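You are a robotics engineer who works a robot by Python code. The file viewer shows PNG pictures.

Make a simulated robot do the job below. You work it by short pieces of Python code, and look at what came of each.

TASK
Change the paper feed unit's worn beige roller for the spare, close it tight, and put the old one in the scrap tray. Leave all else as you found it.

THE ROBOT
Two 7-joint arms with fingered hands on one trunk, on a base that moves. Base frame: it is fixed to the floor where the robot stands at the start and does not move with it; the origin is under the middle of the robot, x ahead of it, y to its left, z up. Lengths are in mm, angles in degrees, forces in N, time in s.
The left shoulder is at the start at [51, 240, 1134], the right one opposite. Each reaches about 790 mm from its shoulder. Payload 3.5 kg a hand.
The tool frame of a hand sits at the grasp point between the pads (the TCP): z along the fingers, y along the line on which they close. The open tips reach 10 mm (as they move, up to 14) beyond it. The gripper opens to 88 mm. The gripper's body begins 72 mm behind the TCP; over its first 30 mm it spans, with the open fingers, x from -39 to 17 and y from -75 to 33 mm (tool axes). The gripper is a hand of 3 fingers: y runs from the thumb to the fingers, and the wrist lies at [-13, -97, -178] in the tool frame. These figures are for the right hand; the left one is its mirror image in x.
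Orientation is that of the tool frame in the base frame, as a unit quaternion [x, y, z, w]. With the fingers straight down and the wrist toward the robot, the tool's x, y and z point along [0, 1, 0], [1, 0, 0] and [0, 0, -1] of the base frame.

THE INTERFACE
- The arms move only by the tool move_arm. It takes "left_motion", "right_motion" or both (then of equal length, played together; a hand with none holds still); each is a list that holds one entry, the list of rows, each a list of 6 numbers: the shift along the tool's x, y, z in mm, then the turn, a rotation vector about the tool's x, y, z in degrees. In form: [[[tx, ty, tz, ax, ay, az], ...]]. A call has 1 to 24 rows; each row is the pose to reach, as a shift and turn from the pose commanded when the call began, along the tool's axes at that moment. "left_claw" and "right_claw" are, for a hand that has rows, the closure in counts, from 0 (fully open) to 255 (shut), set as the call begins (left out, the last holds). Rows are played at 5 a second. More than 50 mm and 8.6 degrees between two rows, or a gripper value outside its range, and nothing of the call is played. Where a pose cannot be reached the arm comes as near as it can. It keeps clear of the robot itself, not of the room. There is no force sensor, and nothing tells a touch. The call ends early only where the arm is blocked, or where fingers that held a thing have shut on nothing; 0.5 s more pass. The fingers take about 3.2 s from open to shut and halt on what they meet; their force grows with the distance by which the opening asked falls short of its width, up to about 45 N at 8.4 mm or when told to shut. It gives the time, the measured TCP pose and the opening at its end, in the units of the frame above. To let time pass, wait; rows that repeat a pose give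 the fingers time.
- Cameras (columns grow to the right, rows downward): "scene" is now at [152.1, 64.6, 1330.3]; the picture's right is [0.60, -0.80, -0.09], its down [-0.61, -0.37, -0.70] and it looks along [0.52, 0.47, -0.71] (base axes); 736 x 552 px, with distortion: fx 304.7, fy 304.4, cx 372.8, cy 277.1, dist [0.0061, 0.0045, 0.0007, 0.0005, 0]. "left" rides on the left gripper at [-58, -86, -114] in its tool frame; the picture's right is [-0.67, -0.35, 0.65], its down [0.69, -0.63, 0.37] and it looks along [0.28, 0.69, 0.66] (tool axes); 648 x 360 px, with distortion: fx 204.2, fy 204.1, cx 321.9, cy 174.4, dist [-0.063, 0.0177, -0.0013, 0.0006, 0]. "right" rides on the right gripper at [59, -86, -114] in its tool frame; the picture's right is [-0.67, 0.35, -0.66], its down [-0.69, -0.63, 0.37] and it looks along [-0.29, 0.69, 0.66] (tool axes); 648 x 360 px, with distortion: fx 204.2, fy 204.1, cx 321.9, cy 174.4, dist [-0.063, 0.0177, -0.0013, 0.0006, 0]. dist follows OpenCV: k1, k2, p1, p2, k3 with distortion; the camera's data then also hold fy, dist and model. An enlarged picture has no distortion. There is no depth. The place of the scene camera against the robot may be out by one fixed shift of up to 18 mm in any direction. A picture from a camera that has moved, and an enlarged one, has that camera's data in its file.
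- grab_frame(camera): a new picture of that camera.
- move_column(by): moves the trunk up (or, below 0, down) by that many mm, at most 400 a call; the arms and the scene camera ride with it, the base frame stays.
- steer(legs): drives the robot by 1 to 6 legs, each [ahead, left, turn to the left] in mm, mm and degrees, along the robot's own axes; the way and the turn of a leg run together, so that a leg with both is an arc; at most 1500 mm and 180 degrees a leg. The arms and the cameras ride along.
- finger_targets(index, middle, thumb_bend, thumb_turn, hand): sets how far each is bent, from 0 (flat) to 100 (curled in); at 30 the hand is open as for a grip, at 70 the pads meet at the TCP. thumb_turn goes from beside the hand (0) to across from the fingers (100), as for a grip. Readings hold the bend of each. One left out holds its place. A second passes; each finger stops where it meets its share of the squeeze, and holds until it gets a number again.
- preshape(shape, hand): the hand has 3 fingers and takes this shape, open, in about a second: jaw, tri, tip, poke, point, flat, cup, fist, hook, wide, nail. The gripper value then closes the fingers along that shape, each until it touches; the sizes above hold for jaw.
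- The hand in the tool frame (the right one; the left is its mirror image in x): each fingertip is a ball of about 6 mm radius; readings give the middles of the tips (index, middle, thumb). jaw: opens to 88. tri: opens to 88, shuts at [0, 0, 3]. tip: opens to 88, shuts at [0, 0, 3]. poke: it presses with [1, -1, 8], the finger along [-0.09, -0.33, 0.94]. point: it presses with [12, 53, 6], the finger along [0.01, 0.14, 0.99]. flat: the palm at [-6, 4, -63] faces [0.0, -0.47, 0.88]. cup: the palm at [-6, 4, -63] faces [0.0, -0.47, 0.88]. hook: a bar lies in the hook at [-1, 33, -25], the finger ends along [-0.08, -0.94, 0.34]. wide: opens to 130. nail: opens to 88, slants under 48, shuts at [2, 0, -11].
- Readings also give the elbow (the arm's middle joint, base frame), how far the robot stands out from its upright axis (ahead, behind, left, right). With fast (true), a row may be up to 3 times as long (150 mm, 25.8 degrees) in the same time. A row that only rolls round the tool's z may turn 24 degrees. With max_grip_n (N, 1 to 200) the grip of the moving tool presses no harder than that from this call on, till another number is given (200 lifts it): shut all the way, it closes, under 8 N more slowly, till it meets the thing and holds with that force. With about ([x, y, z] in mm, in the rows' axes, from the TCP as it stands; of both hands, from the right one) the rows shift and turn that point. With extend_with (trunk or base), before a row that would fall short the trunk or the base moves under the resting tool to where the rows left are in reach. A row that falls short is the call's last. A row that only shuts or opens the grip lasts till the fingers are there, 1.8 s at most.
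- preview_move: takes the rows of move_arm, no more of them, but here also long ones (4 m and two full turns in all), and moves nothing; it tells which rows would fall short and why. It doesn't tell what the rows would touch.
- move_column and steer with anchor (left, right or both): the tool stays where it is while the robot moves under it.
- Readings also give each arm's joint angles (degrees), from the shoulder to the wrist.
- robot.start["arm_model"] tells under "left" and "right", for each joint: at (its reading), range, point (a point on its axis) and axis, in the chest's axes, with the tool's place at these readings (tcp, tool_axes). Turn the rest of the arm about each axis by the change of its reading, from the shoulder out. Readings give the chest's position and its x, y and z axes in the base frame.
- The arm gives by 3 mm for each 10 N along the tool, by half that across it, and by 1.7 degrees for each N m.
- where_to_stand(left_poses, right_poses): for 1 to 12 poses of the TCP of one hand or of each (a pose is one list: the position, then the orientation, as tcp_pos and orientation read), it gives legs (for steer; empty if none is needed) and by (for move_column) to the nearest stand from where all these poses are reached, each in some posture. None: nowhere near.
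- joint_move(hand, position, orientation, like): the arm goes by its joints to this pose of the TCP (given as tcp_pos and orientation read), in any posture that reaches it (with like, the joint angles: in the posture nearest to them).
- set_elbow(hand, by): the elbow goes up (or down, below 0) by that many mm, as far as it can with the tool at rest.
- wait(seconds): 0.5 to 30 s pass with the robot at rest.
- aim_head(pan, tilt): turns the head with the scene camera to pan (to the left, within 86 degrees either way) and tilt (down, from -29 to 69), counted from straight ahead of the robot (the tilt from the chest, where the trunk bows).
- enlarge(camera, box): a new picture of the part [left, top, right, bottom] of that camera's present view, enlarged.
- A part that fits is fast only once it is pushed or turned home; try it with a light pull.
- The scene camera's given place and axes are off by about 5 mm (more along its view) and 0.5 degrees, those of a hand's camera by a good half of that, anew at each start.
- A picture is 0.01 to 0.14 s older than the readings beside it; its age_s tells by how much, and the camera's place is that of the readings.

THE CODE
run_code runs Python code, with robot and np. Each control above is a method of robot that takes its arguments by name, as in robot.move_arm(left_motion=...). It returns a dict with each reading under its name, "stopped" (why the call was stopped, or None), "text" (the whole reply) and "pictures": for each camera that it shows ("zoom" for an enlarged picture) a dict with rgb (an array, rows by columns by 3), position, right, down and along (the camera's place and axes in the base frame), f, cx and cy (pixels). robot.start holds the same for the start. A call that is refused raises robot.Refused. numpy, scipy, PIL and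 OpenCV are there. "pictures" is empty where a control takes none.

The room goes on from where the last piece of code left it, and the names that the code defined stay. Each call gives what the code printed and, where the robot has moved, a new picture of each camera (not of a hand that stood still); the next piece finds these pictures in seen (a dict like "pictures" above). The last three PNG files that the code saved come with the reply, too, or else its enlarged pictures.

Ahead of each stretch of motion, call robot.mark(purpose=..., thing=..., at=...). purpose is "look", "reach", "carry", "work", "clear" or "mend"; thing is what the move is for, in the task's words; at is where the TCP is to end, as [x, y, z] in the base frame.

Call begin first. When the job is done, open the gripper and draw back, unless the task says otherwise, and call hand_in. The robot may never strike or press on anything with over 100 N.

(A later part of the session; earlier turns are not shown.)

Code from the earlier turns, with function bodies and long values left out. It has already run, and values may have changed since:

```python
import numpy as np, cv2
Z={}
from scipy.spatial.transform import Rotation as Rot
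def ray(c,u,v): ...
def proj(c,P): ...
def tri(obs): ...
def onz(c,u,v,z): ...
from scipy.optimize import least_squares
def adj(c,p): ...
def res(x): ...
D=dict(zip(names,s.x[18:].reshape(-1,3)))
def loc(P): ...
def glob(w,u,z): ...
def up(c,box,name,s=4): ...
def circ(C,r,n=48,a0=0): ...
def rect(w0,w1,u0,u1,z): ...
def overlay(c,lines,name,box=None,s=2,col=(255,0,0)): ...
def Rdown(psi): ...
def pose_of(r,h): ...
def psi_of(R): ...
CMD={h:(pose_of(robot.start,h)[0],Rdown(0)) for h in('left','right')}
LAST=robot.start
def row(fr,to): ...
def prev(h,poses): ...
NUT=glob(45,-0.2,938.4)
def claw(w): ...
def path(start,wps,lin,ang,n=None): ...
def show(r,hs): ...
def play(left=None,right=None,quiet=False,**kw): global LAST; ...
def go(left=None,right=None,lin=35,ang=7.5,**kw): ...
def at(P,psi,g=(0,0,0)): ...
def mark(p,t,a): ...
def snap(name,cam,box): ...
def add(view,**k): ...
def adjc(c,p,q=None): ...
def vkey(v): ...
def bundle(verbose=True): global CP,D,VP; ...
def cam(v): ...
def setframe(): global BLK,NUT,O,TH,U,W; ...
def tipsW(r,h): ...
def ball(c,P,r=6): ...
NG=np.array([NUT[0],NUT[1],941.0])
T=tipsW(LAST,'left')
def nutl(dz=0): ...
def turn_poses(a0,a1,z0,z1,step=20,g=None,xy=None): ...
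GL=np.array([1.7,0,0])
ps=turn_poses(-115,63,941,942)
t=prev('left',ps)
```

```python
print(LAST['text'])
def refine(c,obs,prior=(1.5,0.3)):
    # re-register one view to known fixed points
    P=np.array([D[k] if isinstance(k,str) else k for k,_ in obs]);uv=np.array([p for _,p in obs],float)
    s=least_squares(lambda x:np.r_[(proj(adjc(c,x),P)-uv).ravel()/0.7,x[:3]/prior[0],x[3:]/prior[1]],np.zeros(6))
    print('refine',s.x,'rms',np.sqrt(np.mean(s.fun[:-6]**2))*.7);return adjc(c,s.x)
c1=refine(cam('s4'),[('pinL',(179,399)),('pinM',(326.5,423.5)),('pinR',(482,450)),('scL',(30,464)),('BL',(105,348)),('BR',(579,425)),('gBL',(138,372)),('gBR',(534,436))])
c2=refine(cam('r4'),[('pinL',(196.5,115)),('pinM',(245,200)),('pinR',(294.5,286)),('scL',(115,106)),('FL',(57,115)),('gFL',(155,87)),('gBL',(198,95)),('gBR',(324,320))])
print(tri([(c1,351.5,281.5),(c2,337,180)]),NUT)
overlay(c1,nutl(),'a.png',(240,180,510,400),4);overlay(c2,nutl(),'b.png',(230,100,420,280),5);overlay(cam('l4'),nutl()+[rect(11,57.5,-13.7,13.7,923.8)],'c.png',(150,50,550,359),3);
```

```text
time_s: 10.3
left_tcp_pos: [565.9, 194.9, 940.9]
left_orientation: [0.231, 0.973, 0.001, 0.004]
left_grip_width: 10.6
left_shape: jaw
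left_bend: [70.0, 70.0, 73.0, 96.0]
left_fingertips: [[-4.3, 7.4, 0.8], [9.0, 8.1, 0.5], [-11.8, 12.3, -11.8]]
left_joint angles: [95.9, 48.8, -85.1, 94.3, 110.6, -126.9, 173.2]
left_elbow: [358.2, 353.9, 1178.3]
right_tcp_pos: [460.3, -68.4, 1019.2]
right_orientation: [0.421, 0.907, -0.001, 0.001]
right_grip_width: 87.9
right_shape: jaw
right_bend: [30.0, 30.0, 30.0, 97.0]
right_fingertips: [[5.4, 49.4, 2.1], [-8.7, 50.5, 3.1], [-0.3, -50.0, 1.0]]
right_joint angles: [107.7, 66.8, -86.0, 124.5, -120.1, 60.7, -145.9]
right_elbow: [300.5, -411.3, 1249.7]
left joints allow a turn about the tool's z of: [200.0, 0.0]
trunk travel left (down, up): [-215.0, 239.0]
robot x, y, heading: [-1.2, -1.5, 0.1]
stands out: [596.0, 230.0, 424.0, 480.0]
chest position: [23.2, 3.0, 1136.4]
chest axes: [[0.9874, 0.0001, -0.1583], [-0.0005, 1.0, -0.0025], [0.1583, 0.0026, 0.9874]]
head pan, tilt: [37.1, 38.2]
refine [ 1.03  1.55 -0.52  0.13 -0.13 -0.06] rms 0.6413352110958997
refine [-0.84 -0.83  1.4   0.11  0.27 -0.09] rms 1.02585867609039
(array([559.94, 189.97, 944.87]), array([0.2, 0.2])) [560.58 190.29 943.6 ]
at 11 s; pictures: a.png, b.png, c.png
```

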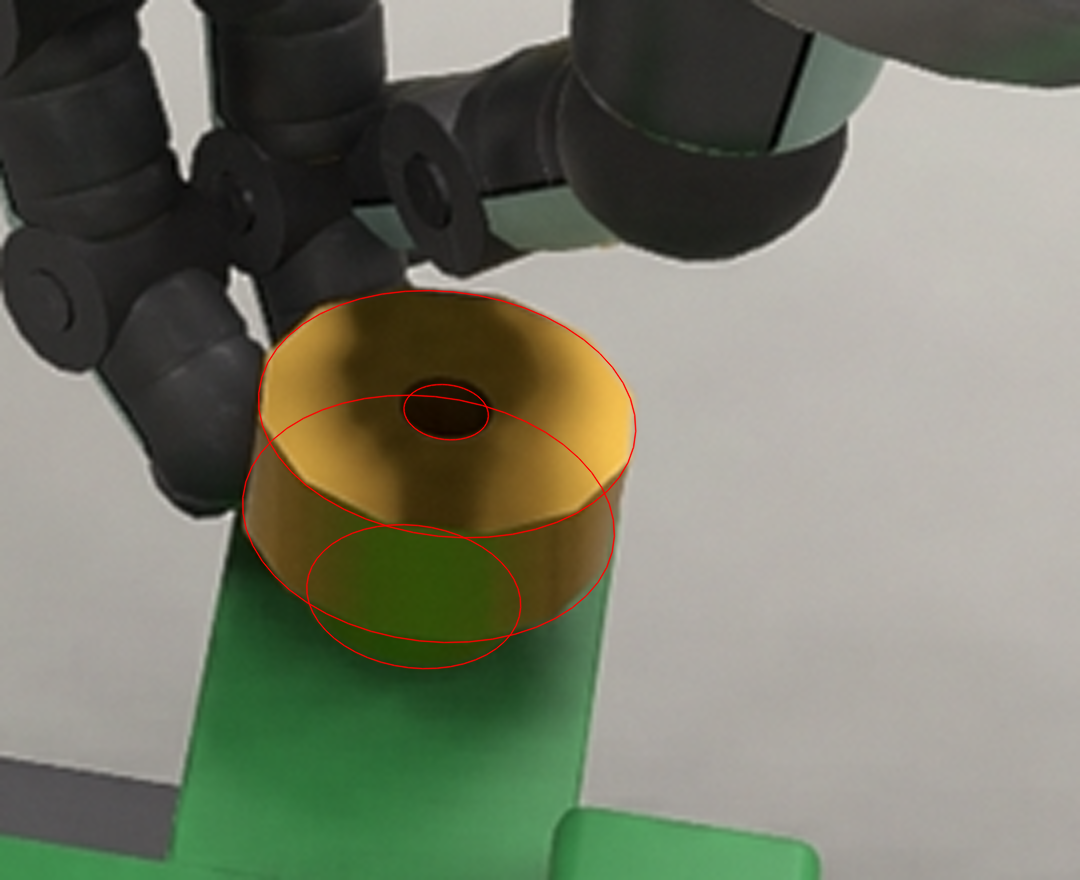

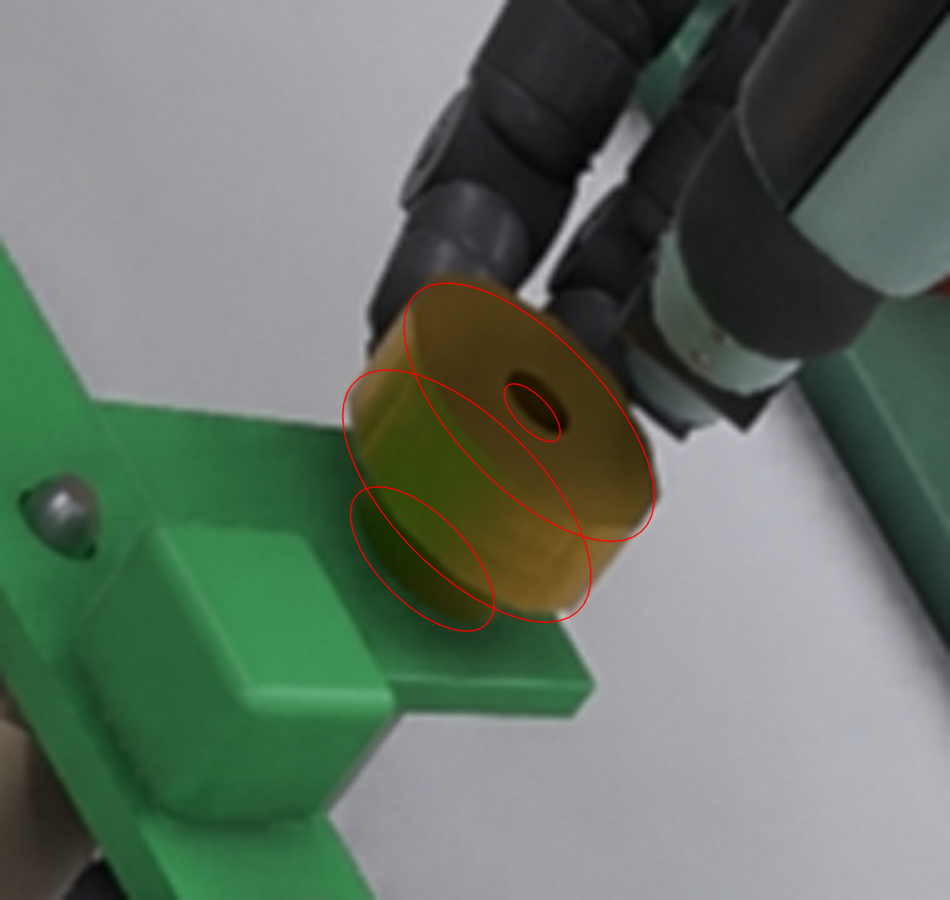

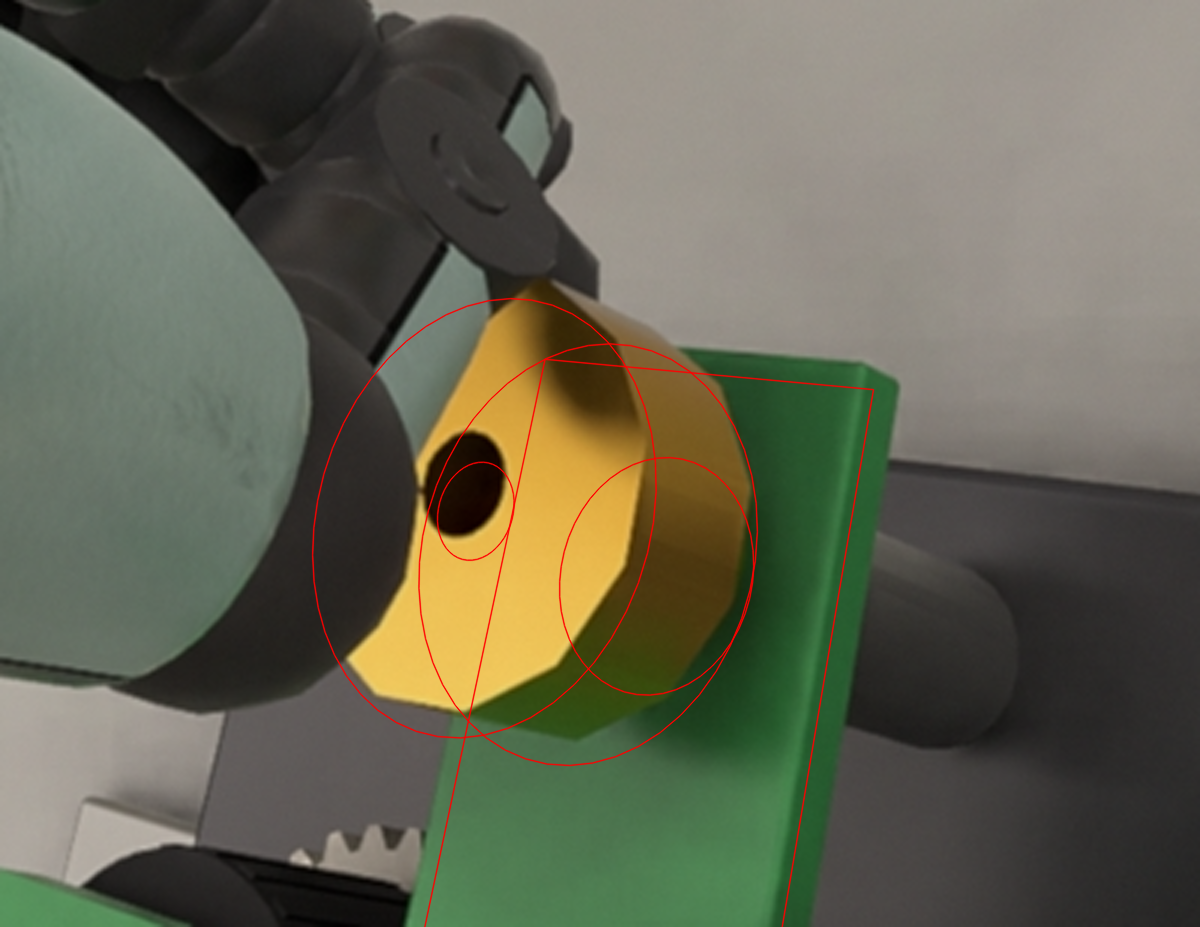

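```python
GL=np.array([0.6,0,0])
mark('mend','thumb nut: free the slipped thumb and grip anew',[NUT[0],NUT[1],942])
p,R=CMD['left']
play(left=[(p+R[:,1]*13,R),(p+R[:,1]*14+[0,0,8],R),(p+R[:,1]*10+[0,0,20],R)])
ps=turn_poses(63,-110,962,962,step=22)
try:
    play(left=ps,left_claw=claw(44),max_grip_n=14)
except robot.Refused as e:
    print(e)
```

```text
t 11.4 stopped stopped in row 1 (left hand): the held thing left the tool; the commanded pose is now the measured one
left tcp [567.1 198.9 943.4] loc [ 52.6    6.08 943.4 ] psi 63.5 z [  1.02   0.35 -57.29] err [  0.47   0.48 -18.6 ] w 4.2 tips [[-3.6, 5.6, 1.8], [8.6, 4.5, 3.2], [-11.5, 6.4, -3.4]] q [95.6, 49.4, -84.9, 93.9, 109.8, -126.5, 172.3]
time_s: 11.4
left_tcp_pos: [567.1, 198.9, 943.4]
left_orientation: [0.229, 0.973, 0.005, 0.008]
left_grip_width: 4.2
left_shape: jaw
left_bend: [71.0, 71.0, 76.0, 96.0]
left_fingertips: [[-3.6, 5.6, 1.8], [8.6, 4.5, 3.2], [-11.5, 6.4, -3.4]]
left_joint angles: [95.6, 49.4, -84.9, 93.9, 109.8, -126.5, 172.3]
left_elbow: [354.3, 356.5, 1177.1]
right_tcp_pos: [459.6, -71.9, 1020.9]
right_orientation: [0.423, 0.906, 0.0, 0.001]
right_grip_width: 87.9
right_shape: jaw
right_bend: [30.0, 30.0, 30.0, 97.0]
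right_fingertips: [[5.4, 49.4, 2.1], [-8.7, 50.5, 3.1], [-0.3, -50.0, 1.0]]
right_joint angles: [107.7, 66.7, -86.0, 124.3, -120.0, 60.6, -146.0]
right_elbow: [302.7, -411.0, 1247.2]
left joints allow a turn about the tool's z of: [200.0, 0.0]
trunk travel left (down, up): [-215.0, 239.0]
robot x, y, heading: [-1.4, -1.8, 0.1]
stands out: [598.0, 230.0, 426.0, 481.0]
chest position: [21.3, 0.7, 1137.5]
chest axes: [[0.9877, -0.0007, -0.1563], [0.0005, 1.0, -0.0009], [0.1563, 0.0008, 0.9877]]
head pan, tilt: [37.1, 38.2]
stopped in row 1 (left hand): the held thing left the tool; the commanded pose is now the measured one
row 1 steps farther than a row can; nothing moved
at 11 s; pictures: scene, right
```

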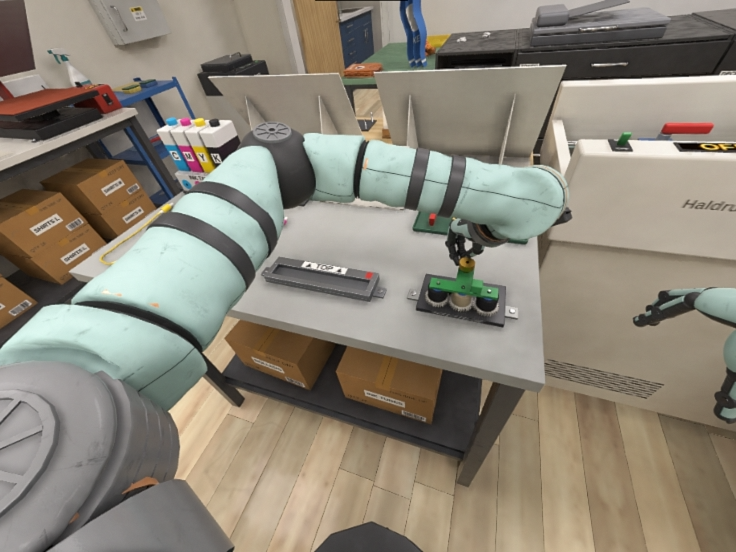

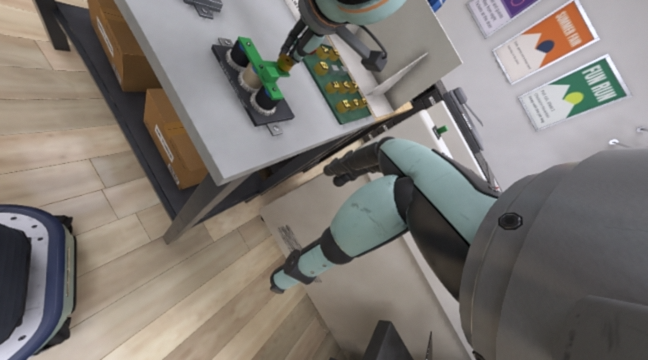

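```python
class Stop(Exception): pass
def play(left=None,right=None,quiet=False,**kw):
    global LAST
    a={};hs=[]
    for h,ps in(('left',left),('right',right)):
        if ps is not None: a[h+'_motion']=[[[float(x) for x in row(CMD[h],p)] for p in ps]];hs.append(h)
    r=robot.move_arm(**a,**kw);LAST=r
    for h,ps in(('left',left),('right',right)):
        if ps is not None: CMD[h]=ps[-1]
    bad=r['stopped'] or 'short' in r['text']
    if bad or not quiet: show(r,hs)
    if bad:
        print(r['text'])
        if 'now the measured' in r['text']:
            for h in hs: CMD[h]=pose_of(r,h)
        raise Stop(r['stopped'])
    return r
CMD['left']=pose_of(LAST,'left')
p,R=CMD['left']
play(left=[(p+R[:,1]*6+[0,0,4],R),(p+R[:,1]*4+[0,0,18],Rdown(60)),at([NUT[0],NUT[1],964],55,GL)])
ps=turn_poses(55,-110,964,964,step=21)
try:
    play(left=ps,left_claw=claw(44),max_grip_n=14)
    snap('l5','left',[310,150,510,275]);snap('r5','right',[230,15,340,110]);snap('s5','scene',[410,235,534,328])
except robot.Refused as e:
    print(e)
```

```text
t 12.6 stopped stopped in row 3 (left hand): the held thing left the tool; the commanded pose is now the measured one
left tcp [558.5 187.  962.3] loc [ 40.64  -2.43 962.3 ] psi 55.0 z [ -0.5   -0.44 -57.3 ] err [-2.57 -2.94 -1.7 ] w 0.0 tips [[-3.2, 1.0, 1.2], [9.2, 1.7, 3.3], [-11.4, 1.6, -1.3]] q [96.3, 51.4, -82.1, 98.1, 109.0, -125.6, 164.9]
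time_s: 12.6
left_tcp_pos: [558.5, 187.0, 962.3]
left_orientation: [0.301, 0.954, -0.005, -0.003]
left_grip_width: 0.0
left_shape: jaw
left_bend: [72.0, 71.0, 75.0, 96.0]
left_fingertips: [[-3.2, 1.0, 1.2], [9.2, 1.7, 3.3], [-11.4, 1.6, -1.3]]
left_joint angles: [96.3, 51.4, -82.1, 98.1, 109.0, -125.6, 164.9]
left_elbow: [347.7, 365.2, 1182.1]
right_tcp_pos: [459.6, -72.2, 1020.8]
right_orientation: [0.423, 0.906, 0.0, 0.001]
right_grip_width: 87.9
right_shape: jaw
right_bend: [30.0, 30.0, 30.0, 97.0]
right_fingertips: [[5.4, 49.4, 2.1], [-8.7, 50.5, 3.1], [-0.3, -50.0, 1.0]]
right_joint angles: [107.6, 66.6, -86.0, 124.1, -119.9, 60.5, -146.2]
right_elbow: [301.1, -411.7, 1247.9]
left joints allow a turn about the tool's z of: [190.0, -50.0]
trunk travel left (down, up): [-215.0, 239.0]
robot x, y, heading: [-1.3, -1.7, 0.1]
stands out: [593.0, 230.0, 431.0, 482.0]
chest position: [21.8, 0.0, 1137.0]
chest axes: [[0.9878, -0.0001, -0.1555], [0.0001, 1.0, -0.0003], [0.1555, 0.0002, 0.9878]]
head pan, tilt: [37.1, 38.2]
stopped in row 3 (left hand): the held thing left the tool; the commanded pose is now the measured one
Traceback (most recent call last):
  File "code19", line 21, in <module>
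    play(left=[(p+R[:,1]*6+[0,0,4],R),(p+R[:,1]*4+[0,0,18],Rdown(60)),at([NUT[0],NUT[1],964],55,GL)])
    ~~~~^^^^^^^^^^^^^^^^^^^^^^^^^^^^^^^^^^^^^^^^^^^^^^^^^^^^^^^^^^^^^^^^^^^^^^^^^^^^^^^^^^^^^^^^^^^^^
  File "code19", line 17, in play
    raise Stop(r['stopped'])
Stop: stopped in row 3 (left hand): the held thing left the tool; the commanded pose is now the measured one
at 13 s; pictures: scene, left
```

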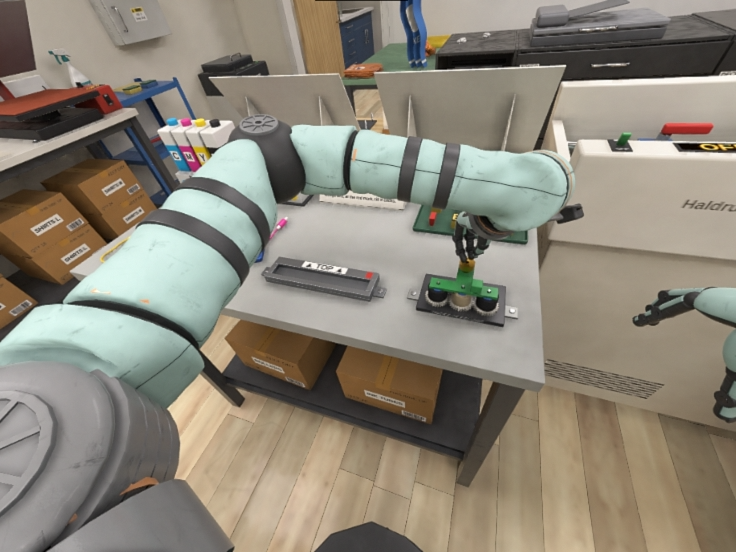

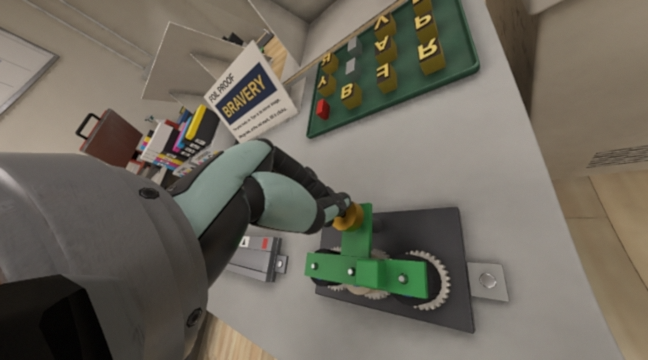

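```python
snap('l5a','left',[295,190,525,345])
ps=turn_poses(55,-110,962,962,step=21)
try:
    play(left=ps,left_claw=claw(44),max_grip_n=14)
    snap('l5','left',[310,145,510,275]);snap('s5','scene',[410,235,534,328])
except robot.Refused as e:
    print(e)
```

```text
row 1 steps farther than a row can; nothing moved
at 13 s; pictures: scene, 042_zoom.png
```

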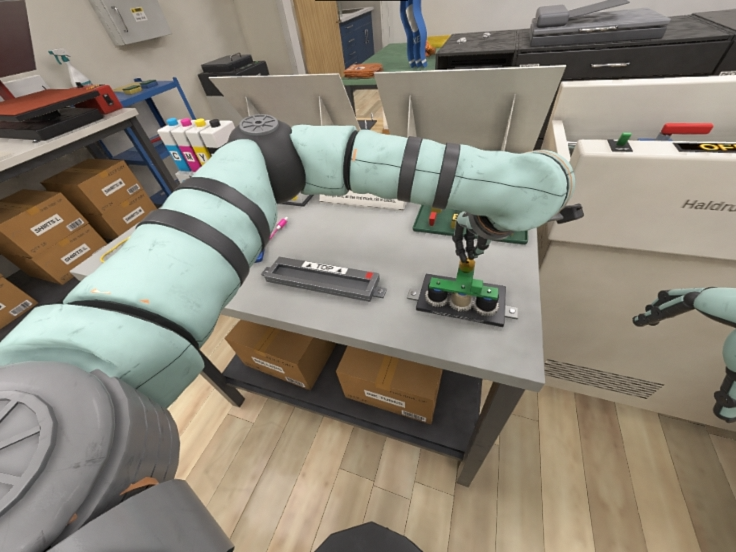

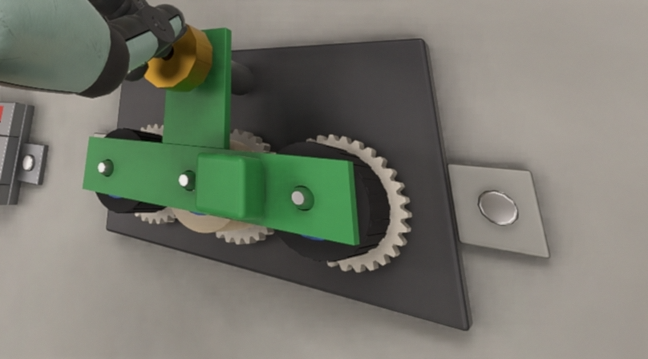

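```python
ps=[at([NUT[0],NUT[1],962],48,GL)]+turn_poses(48,-110,962,962,step=20)
try:
    play(left=ps,left_claw=claw(44),max_grip_n=14)
    snap('l5','left',[310,145,510,275]);snap('s5','scene',[410,235,534,328]);snap('r5','right',[205,20,325,140])
except robot.Refused as e:
    print(e)
```

```text
t 14.9 stopped None
left tcp [560.9 192.5 962.7] loc [ 44.68   2.01 962.7 ] psi -110.0 z [  0.32  -0.17 -57.3 ] err [0.89 2.01 0.7 ] w 44.3 tips [[-5.0, 28.0, 4.0], [9.6, 27.0, 2.2], [-1.0, -28.6, 1.4]] q [77.2, 50.1, -50.4, 65.4, 149.9, -111.8, -42.3]
at 15 s; pictures: scene, left, 046_zoom.png, 047_zoom.png, 048_zoom.png
```

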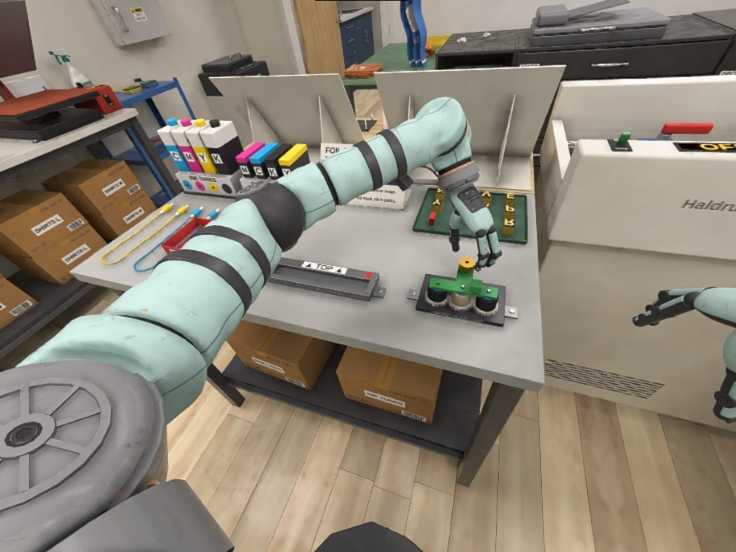

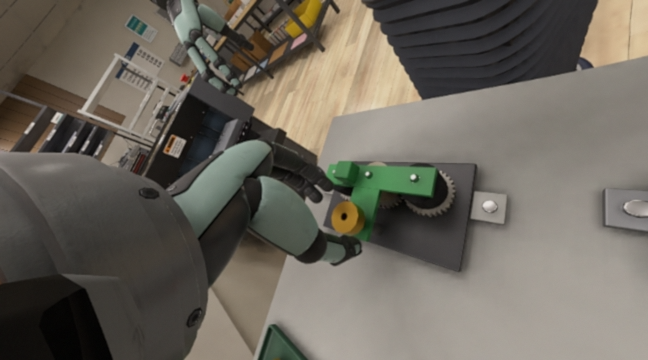

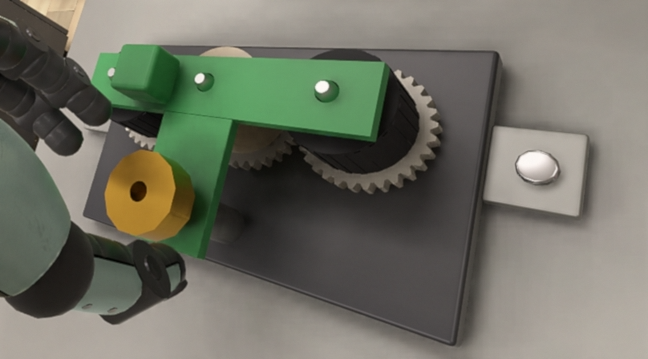

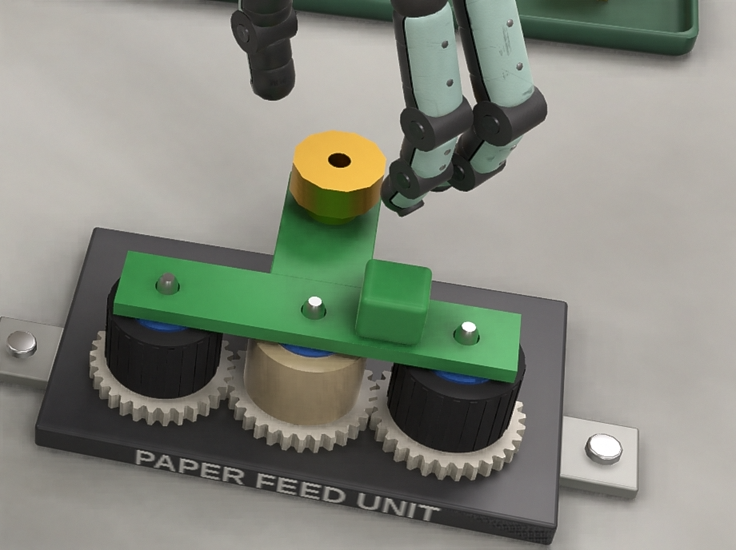

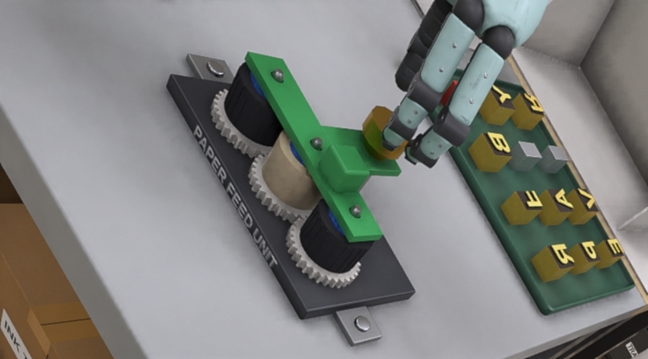

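```python
add('l5a',pinL=(101.5,167.5),pinM=(183,180.5),pinR=(298.5,197.5),scR=(497,207),FL=(106,229),FR=(467,328),BR=(423,40),gFL=(83,188),gBL=(89,136),gBR=(352,161),frsc=(27,162.5))
add('l5',nut5=(138.5,191),pinL=(323,88),pinM=(199.5,78),pinR=(111.5,73),scL=(536,166),FL=(498,52),BL=(454,345),gFL=(386,61),gBL=(375,140),BR=(84,216))
add('s5',nut5=(339,160),pinL=(168,278.5),pinM=(315,301.5),pinR=(469,326.5),scL=(21,342),scR=(603,447),FL=(37,426),FR=(556,527),BL=(95,228),BR=(566,302),gFL=(115,306),gBL=(127,251),gBR=(521,313))
add('r5',pinL=(280.5,74),pinM=(319.5,142),pinR=(358.5,210),scL=(216,67.5),scR=(363,322.5),FL=(170,74),FR=(305,307),BR=(415,291),gFL=(247,52),gBL=(282,59),gBR=(381,236))
bundle();setframe()
for k in ('nut','nut5','pinL','pinM','pinR','gFL','FL'): print(k,D[k],loc(D[k]))
r=robot.grab_frame(camera='left');print(r['text'])
```

```text
[[12.06  1.83 10.74  0.   -0.15 -0.18]
 [-2.41 -1.16 -0.23 -0.03 -0.07 -0.02]
 [ 0.11 -0.97 -2.23 -0.09 -0.08  0.  ]] rms 0.8070382827672818
[[-0.01  0.05  0.05 -0.03 -0.04 -0.02]
 [-0.08 -0.01 -0.19  0.02  0.01  0.03]
 [-0.1  -0.12 -0.    0.03 -0.02  0.01]
 [ 0.21  0.08  0.11 -0.02  0.04 -0.01]
 [ 0.05 -0.05  0.    0.01  0.02 -0.01]
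 [-0.01  0.05 -0.05 -0.   -0.01 -0.01]
 [-0.07 -0.01  0.05 -0.01 -0.02  0.01]
 [-0.02 -0.   -0.01  0.01 -0.01  0.02]
 [ 0.02 -0.    0.    0.   -0.    0.  ]
 [ 0.    0.01  0.01 -0.01  0.   -0.02]]
O [518.99 176.37   0.  ] TH 18.83004451305113 nut [ 43.63  -0.02 943.61] blk [  0.55 -20.71 939.87]
nut [560.29 190.43 943.61] [ 43.63  -0.02 943.61]
nut5 [560.16 190.5  944.16] [ 43.53   0.09 944.16]
pinL [505.48 216.09 927.99] [  0.04  41.95 927.99]
pinM [518.92 176.41 928.12] [ -0.05   0.06 928.12]
pinR [532.57 136.61 928.05] [  0.02 -42.01 928.05]
gFL [491.09 225.64 923.95] [-10.51  55.64 923.95]
FL [466.27 236.69 885.56] [-30.43  74.11 885.56]
taken
at 15 s; pictures: none, as the robot has not moved
```

```python
def camB(c):
    B=np.stack([c['right'],c['down'],c['along']],1);u,_,v=np.linalg.svd(B);return u@v
HE={}
for h in('left','right'):
    c=robot.start['pictures'][h];p,R=pose_of(robot.start,h);HE[h]=(R.T@(c['position']-p),R.T@camB(c));print(h,HE[h][0])
def tcp_from(c,h):
    R=camB(c)@HE[h][1].T;return c['position']-R@HE[h][0],R
def settled(h):
    c=robot.grab_frame(camera=h)['pictures'][h];p,R=tcp_from(c,h)
    print(h,'settled',p,'err',p-CMD[h][0],'rot err',np.degrees(Rot.from_matrix(R@CMD[h][1].T).as_rotvec()));return p,R
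p,R=settled('left')
print(tcp_from(Z['l2'],'left')[0],tcp_from(Z['l3'],'left')[0],tcp_from(Z['l5a'],'left')[0])
```

```text
left [ -57.5  -84.9 -113.2]
right [  59.    -84.92 -113.37]
left settled [560.43 191.84 963.25] err [0.42 1.35 1.25] rot err [-0.11 -0.38  0.23]
[563.5  189.81 985.36] [557.67 192.32 943.26] [558.04 186.95 964.67]
at 15 s; pictures: none, as the robot has not moved
```

```python
HE['left']=(np.array([-58.3,-85.8,-114.3]),HE['left'][1]);HE['right']=(np.array([59,-85.7,-113.8]),HE['right'][1])
mark('reach','thumb nut',[NUT[0],NUT[1],942])
play(left=[at([NUT[0],NUT[1],z],-110,GL) for z in(951,942)],quiet=True)
r=play(left=[CMD['left']],left_claw=255,max_grip_n=14)
print(r['pictures'].keys());settled('left')
snap('l6','left',[290,165,380,255]);snap('s6','scene',[410,235,534,328]);
```

```text
t 17.3 stopped None
left tcp [560.1 189.8 942.6] loc [ 43.24  -0.56 942.6 ] psi -109.9 z [  0.27   0.19 -57.3 ] err [ 0.37 -0.84  0.6 ] w 18.8 tips [[-4.3, 15.3, 4.2], [10.3, 13.9, 2.9], [-0.2, -17.1, 2.2]] q [75.2, 49.1, -50.2, 65.2, 147.3, -110.1, -44.1]
dict_keys([])
left settled [560.39 191.44 942.83] err [0.66 0.8  0.83] rot err [ 0.23 -0.29  0.33]
at 17 s; pictures: scene, left, 055_zoom.png, 056_zoom.png
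```

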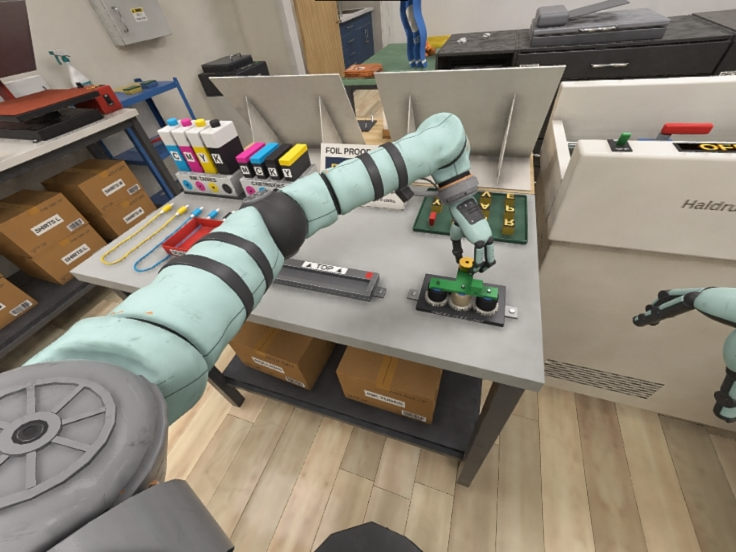

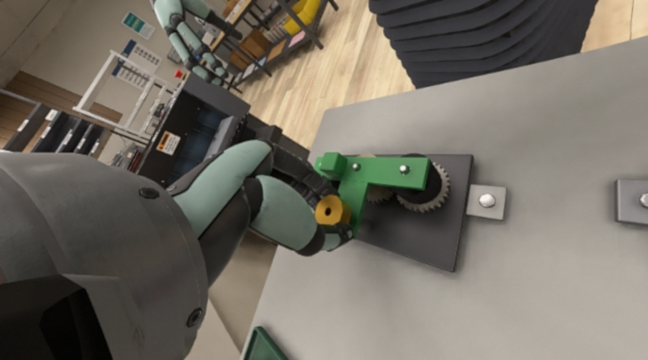

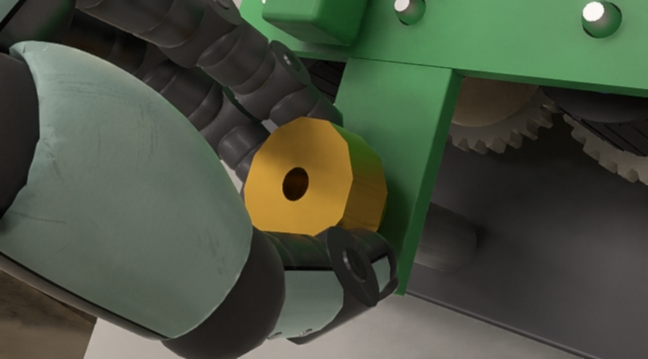

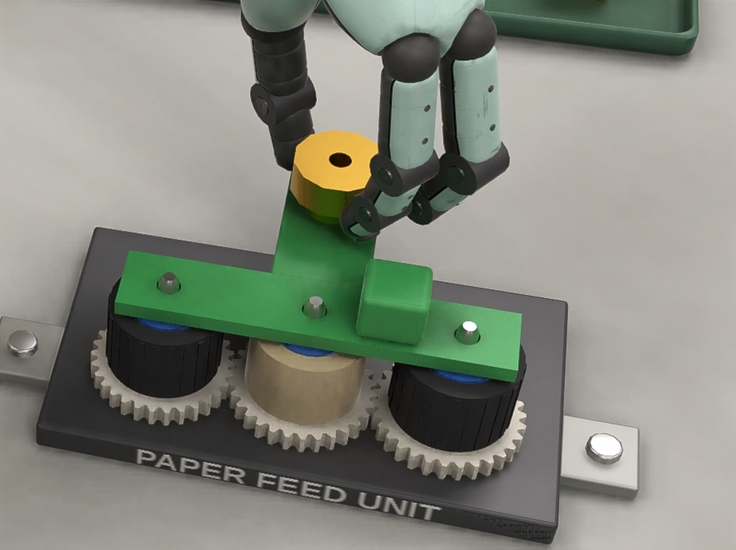

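```python
ps=turn_poses(-110,55,942,942.6,step=11.1)
t=prev('left',ps);print(t)
if 'every row' in t:
    mark('work','unscrew the thumb nut',ps[-1][0])
    r=play(left=ps);settled('left')
    snap('l7','left',[290,165,380,255]);snap('r7','right',[230,15,340,110]);snap('s7','scene',[410,235,534,328])
```

```text
every row is in reach
left fingertips at the last pose, as now bent (base frame): [[574.0, 200.0, 939.0], [561.0, 207.0, 940.0], [551.0, 176.0, 941.0]]
t 20.8 stopped None
left tcp [561.2 190.7 942.9] loc [ 44.58  -0.06 942.9 ] psi 55.2 z [  0.18   0.18 -57.3 ] err [0.42 0.61 0.3 ] w 17.4 tips [[-6.3, 14.3, 4.6], [8.7, 12.7, 3.2], [-0.9, -17.8, 1.7]] q [91.4, 50.3, -79.1, 97.8, 105.1, -127.2, 165.7]
left settled [561.96 190.46 942.98] err [1.17 0.37 0.38] rot err [ 0.32 -0.25  0.33]
at 21 s; pictures: scene, left, 061_zoom.png, 062_zoom.png, 063_zoom.png
```

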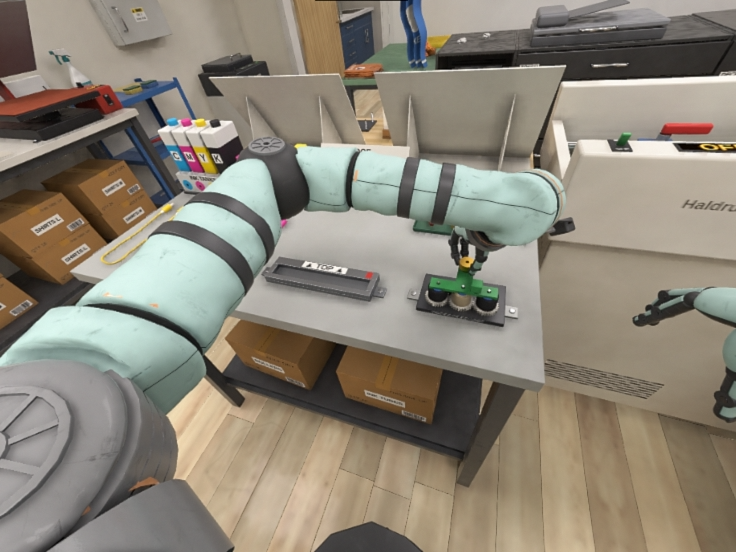

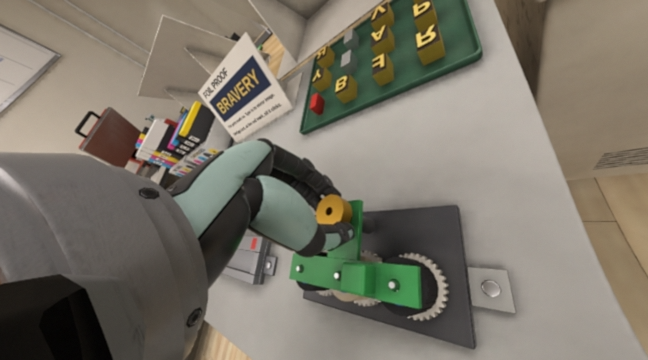

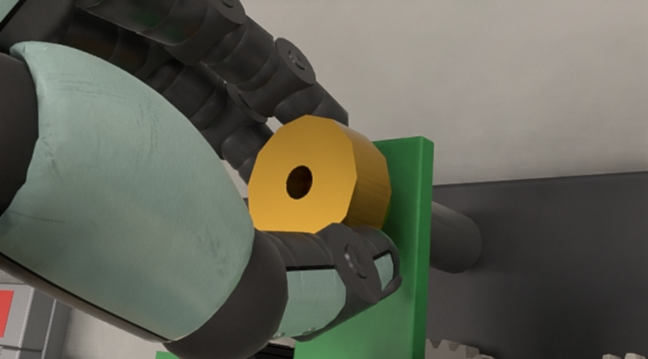

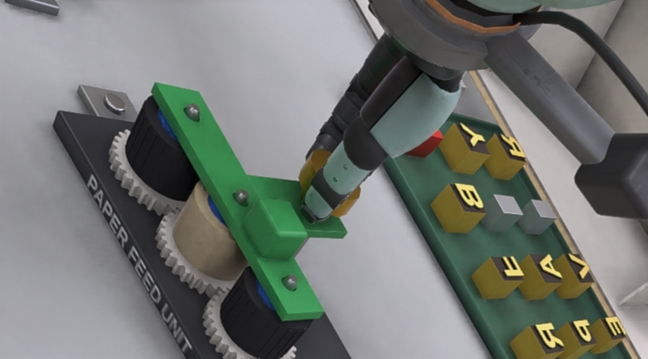

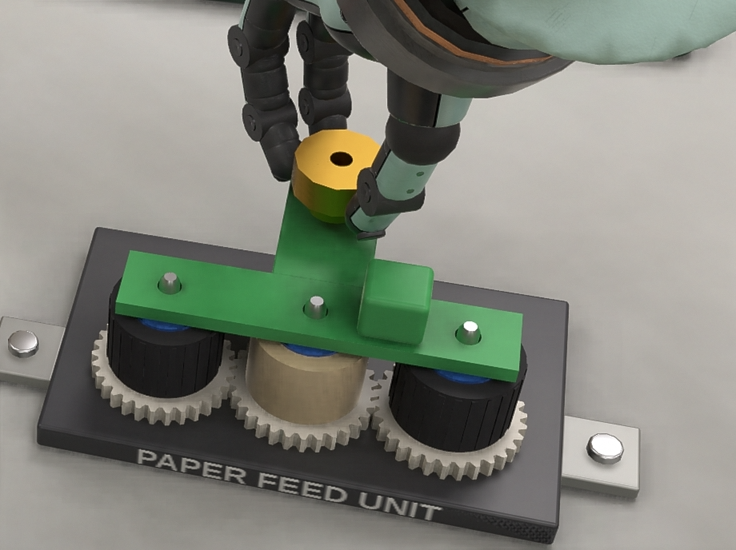

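```python
REF=Z['s5'];REFC=cam('s5')
def tmatch(a,b,u,v,h=22,s=25):
    ga=cv2.cvtColor(a,cv2.COLOR_RGB2GRAY).astype(np.float32);gb=cv2.cvtColor(b,cv2.COLOR_RGB2GRAY).astype(np.float32)
    T=ga[v-h:v+h+1,u-h:u+h+1];x0=max(u-h-s,0);y0=max(v-h-s,0);S=gb[y0:v+h+s+1,x0:u+h+s+1]
    m=cv2.matchTemplate(S,T,cv2.TM_CCOEFF_NORMED);j,i=np.unravel_index(m.argmax(),m.shape)
    f=lambda a,b,c:0.5*(a-c)/(a-2*b+c)
    try: return np.array([x0+i+f(*m[j,i-1:i+2])+h-u,y0+j+f(*m[j-1:j+2,i])+h-v]),m.max()
    except Exception: return np.zeros(2),0
def hole(img,u,v,h=24):
    u,v=int(u),int(v);sub=img[v-h:v+h,u-h:u+h,0].astype(float);m=(sub<0.55*np.median(sub)).astype(np.uint8)
    n,l,st,ce=cv2.connectedComponentsWithStats(m)
    k=min(range(1,n),key=lambda k:np.linalg.norm(ce[k]-h)+(100 if st[k,4]<80 else 0));return ce[k]+[u-h,v-h],st[k,4]
HG=[339,160]
def nut_rise(c):
    global HG
    d=np.median([tmatch(REF['rgb'],c['rgb'],u,v)[0] for u,v in[(95,232),(566,304),(290,485),(603,447)]],0)
    p,a=hole(c['rgb'],*(np.array(HG)+d));p=p-d;HG=p
    o,e=ray(REFC,*p);t=(NUT[:2]-o[:2])@e[:2]/(e[:2]@e[:2]);Q=o+t*e
    return Q[2]-NUT[2],np.linalg.norm(Q[:2]-NUT[:2]),a
for k in('s5','s6','s7'): print(k,nut_rise(Z[k]))
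rise=nut_rise(Z['s7'])[0];LOG=[rise]
def stroke_out(n):
    global rise
    z0=CMD['left'][0][2];z=941.2+rise
    play(left=[CMD['left']]+turn_poses(55,-110,z0,z,step=16.6),left_claw=claw(33),quiet=True)
    r=play(left=[CMD['left']],left_claw=255,max_grip_n=12,quiet=True);w0=r['left_grip_width']
    r=play(left=turn_poses(-110,55,z,z+1.8,step=12),quiet=True)
    c=snap('s_o%d'%n,'scene',[410,235,534,328]);q=nut_rise(c)
    print(n,'w',w0,r['left_grip_width'],r['left_fingertips'],'rise',q,'q',r['left_joint angles']);d=q[0]-rise;rise=q[0];LOG.append(rise)
    return d,r['left_grip_width']
GL=np.array([0.6,0,0])
mark('work','unscrew the thumb nut',CMD['left'][0])
print(stroke_out(3));settled('left')
snap('l8','left',[290,165,380,255]);snap('r8','right',[250,35,320,95]);
```

```text
s5 (np.float64(0.5849855761346134), np.float64(0.06292967250740884), np.int32(262))
s6 (np.float64(0.5980877312554185), np.float64(0.01992167740450474), np.int32(253))
s7 (np.float64(1.0243345521348601), np.float64(0.013175273510502494), np.int32(253))
3 w 20.6 20.4 [[-5.2, 15.1, 3.3], [9.0, 14.9, 3.2], [0.4, -17.0, 2.5]] rise (np.float64(1.6013842701097474), np.float64(0.2238240558033132), np.int32(259)) q [93.0, 50.6, -80.9, 97.9, 105.7, -125.7, 165.3]
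(np.float64(0.5770497179748872), 20.4)
left settled [561.14 188.91 943.94] err [ 0.35 -1.18 -0.09] rot err [0.24 0.03 0.3 ]
at 29 s; pictures: scene, left, 068_zoom.png, 070_zoom.png, 071_zoom.png
```

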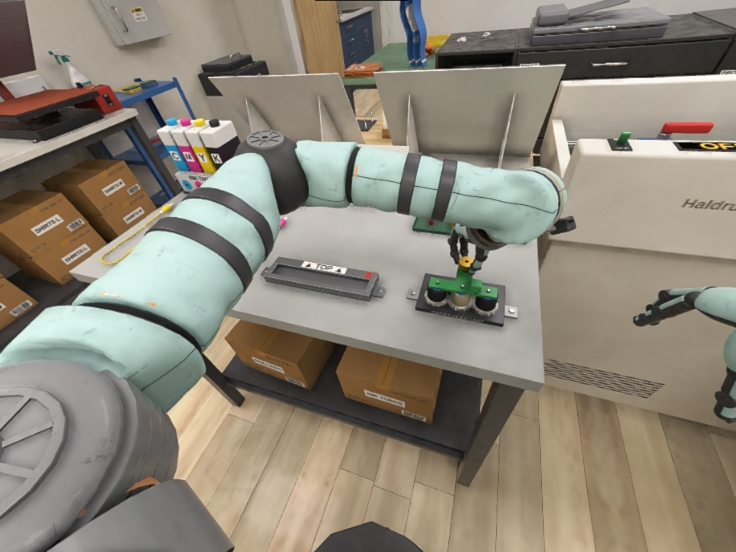

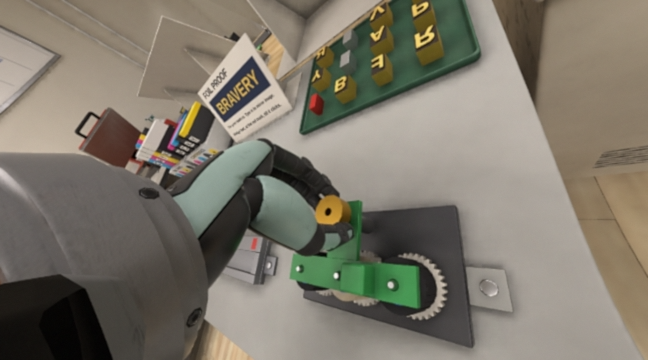

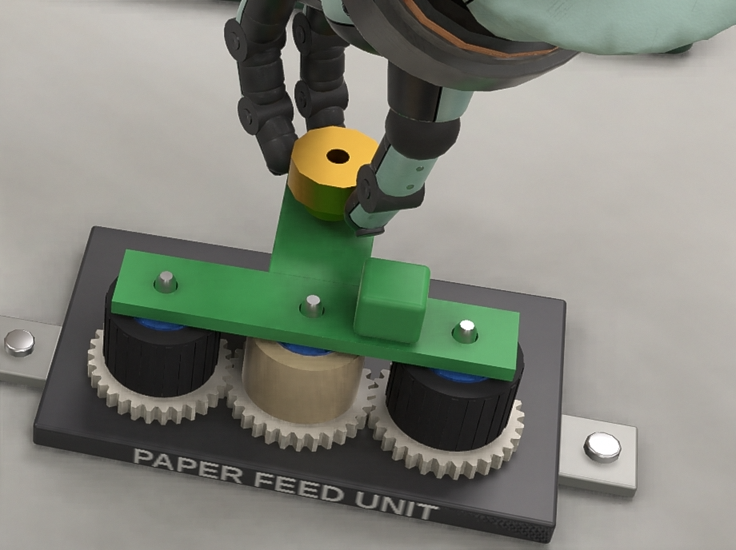

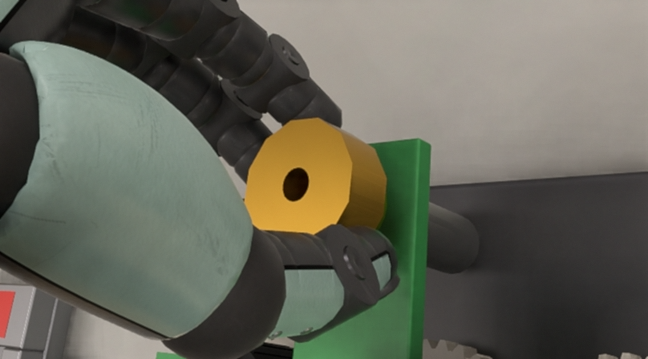

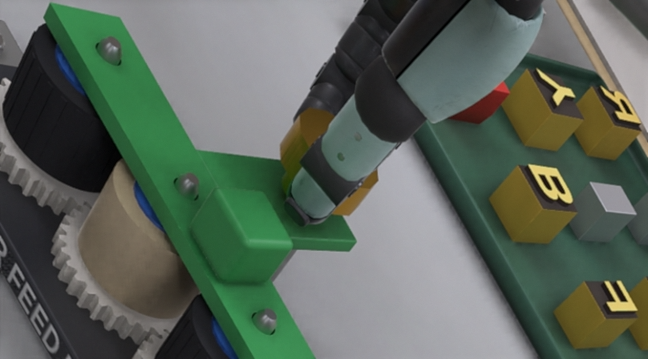

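```python
for n in range(4,8):
    d,w=stroke_out(n)
    if not(0.25<d<0.85 and 16<w<24): break
settled('left')
snap('l9','left',[290,165,380,255]);snap('r9','right',[250,35,320,95]);
```

```text
4 w 21.2 19.7 [[-5.1, 16.3, 2.8], [9.5, 14.3, 2.9], [0.2, -16.8, 2.0]] rise (np.float64(2.052729717016973), np.float64(0.12908248327890315), np.int32(257)) q [93.1, 50.6, -80.9, 98.0, 105.6, -125.7, 165.3]
5 w 18.9 17.9 [[-4.9, 14.3, 4.5], [9.3, 14.8, 2.8], [-0.7, -17.7, 2.3]] rise (np.float64(2.728539501482828), np.float64(0.3057777468035142), np.int32(256)) q [94.3, 51.0, -82.3, 98.5, 105.7, -124.8, 165.6]
6 w 19.6 19.2 [[-5.4, 16.2, 3.7], [9.1, 14.6, 1.6], [-0.7, -16.2, 1.9]] rise (np.float64(2.884064407084452), np.float64(0.10424025016824523), np.int32(256)) q [95.0, 51.0, -83.6, 98.1, 105.7, -123.1, 164.6]
left settled [560.47 191.1  944.06] err [-0.31  1.01 -1.67] rot err [ 0.09 -0.19  0.36]
at 53 s; pictures: scene, 084_zoom.png, 086_zoom.png, 087_zoom.png
```

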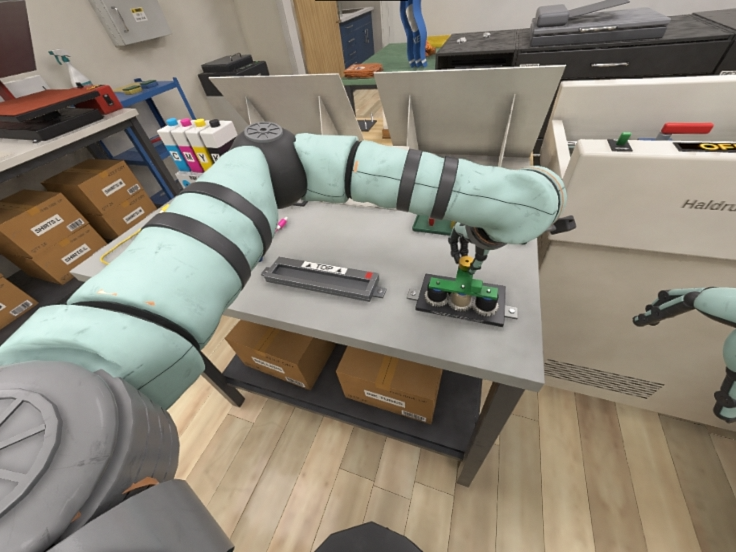

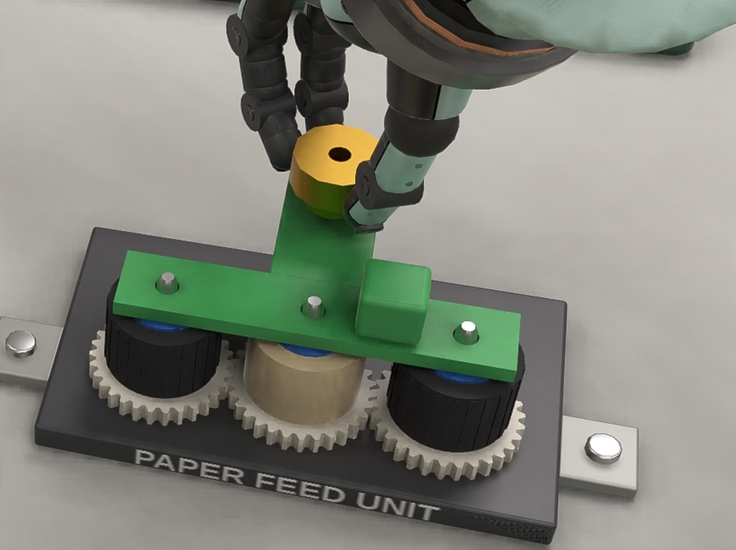

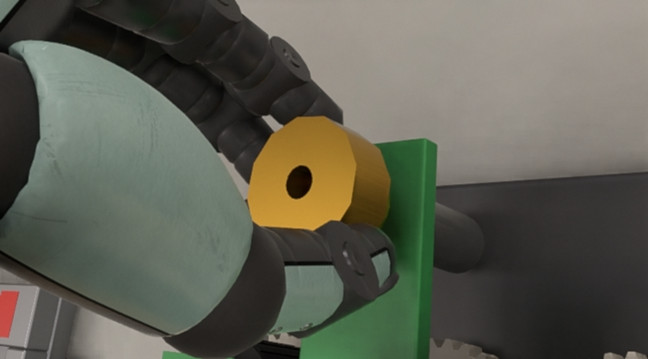

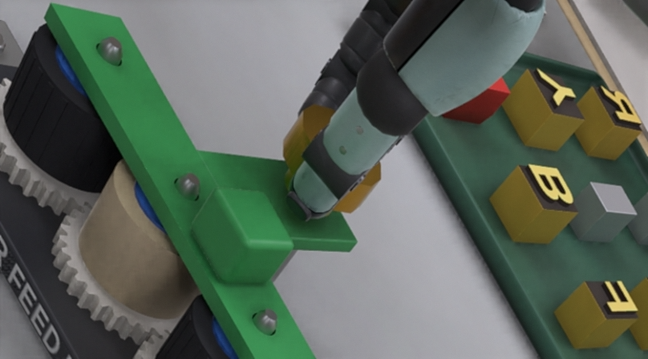

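```python
for n in range(7,12):
    d,w=stroke_out(n)
    ex=rise-(0.62+0.46*(n-1));print('excess',ex)
    if not(-0.4<ex<0.55 and 16<w<24): break
settled('left')
snap('l9','left',[290,165,380,255]);snap('r9','right',[250,35,320,95]);
```

```text
7 w 18.8 18.6 [[-4.3, 14.2, 3.4], [8.4, 13.4, 2.6], [-1.5, -16.9, 2.2]] rise (np.float64(3.0765510454630203), np.float64(0.056428416975539554), np.int32(260)) q [94.9, 50.9, -83.7, 98.0, 105.4, -122.9, 164.6]
excess -0.30344895453698006
8 w 20.0 19.9 [[-5.6, 15.0, 2.9], [9.3, 15.8, 2.4], [-1.7, -16.5, 2.1]] rise (np.float64(3.6528586628156745), np.float64(0.04799609152786715), np.int32(259)) q [95.6, 51.0, -84.4, 98.0, 105.7, -122.3, 164.3]
excess -0.1871413371843258
9 w 17.9 17.5 [[-4.8, 15.3, 3.4], [9.9, 14.3, 3.3], [-0.2, -16.8, 2.2]] rise (np.float64(5.469189818801624), np.float64(0.1335585674507424), np.int32(257)) q [97.5, 51.2, -86.3, 98.0, 106.2, -120.8, 163.9]
excess 1.169189818801624
left settled [561.62 190.31 948.65] err [0.83 0.22 2.  ] rot err [ 0.19 -0.09  0.18]
at 78 s; pictures: scene, 100_zoom.png, 102_zoom.png, 103_zoom.png
```

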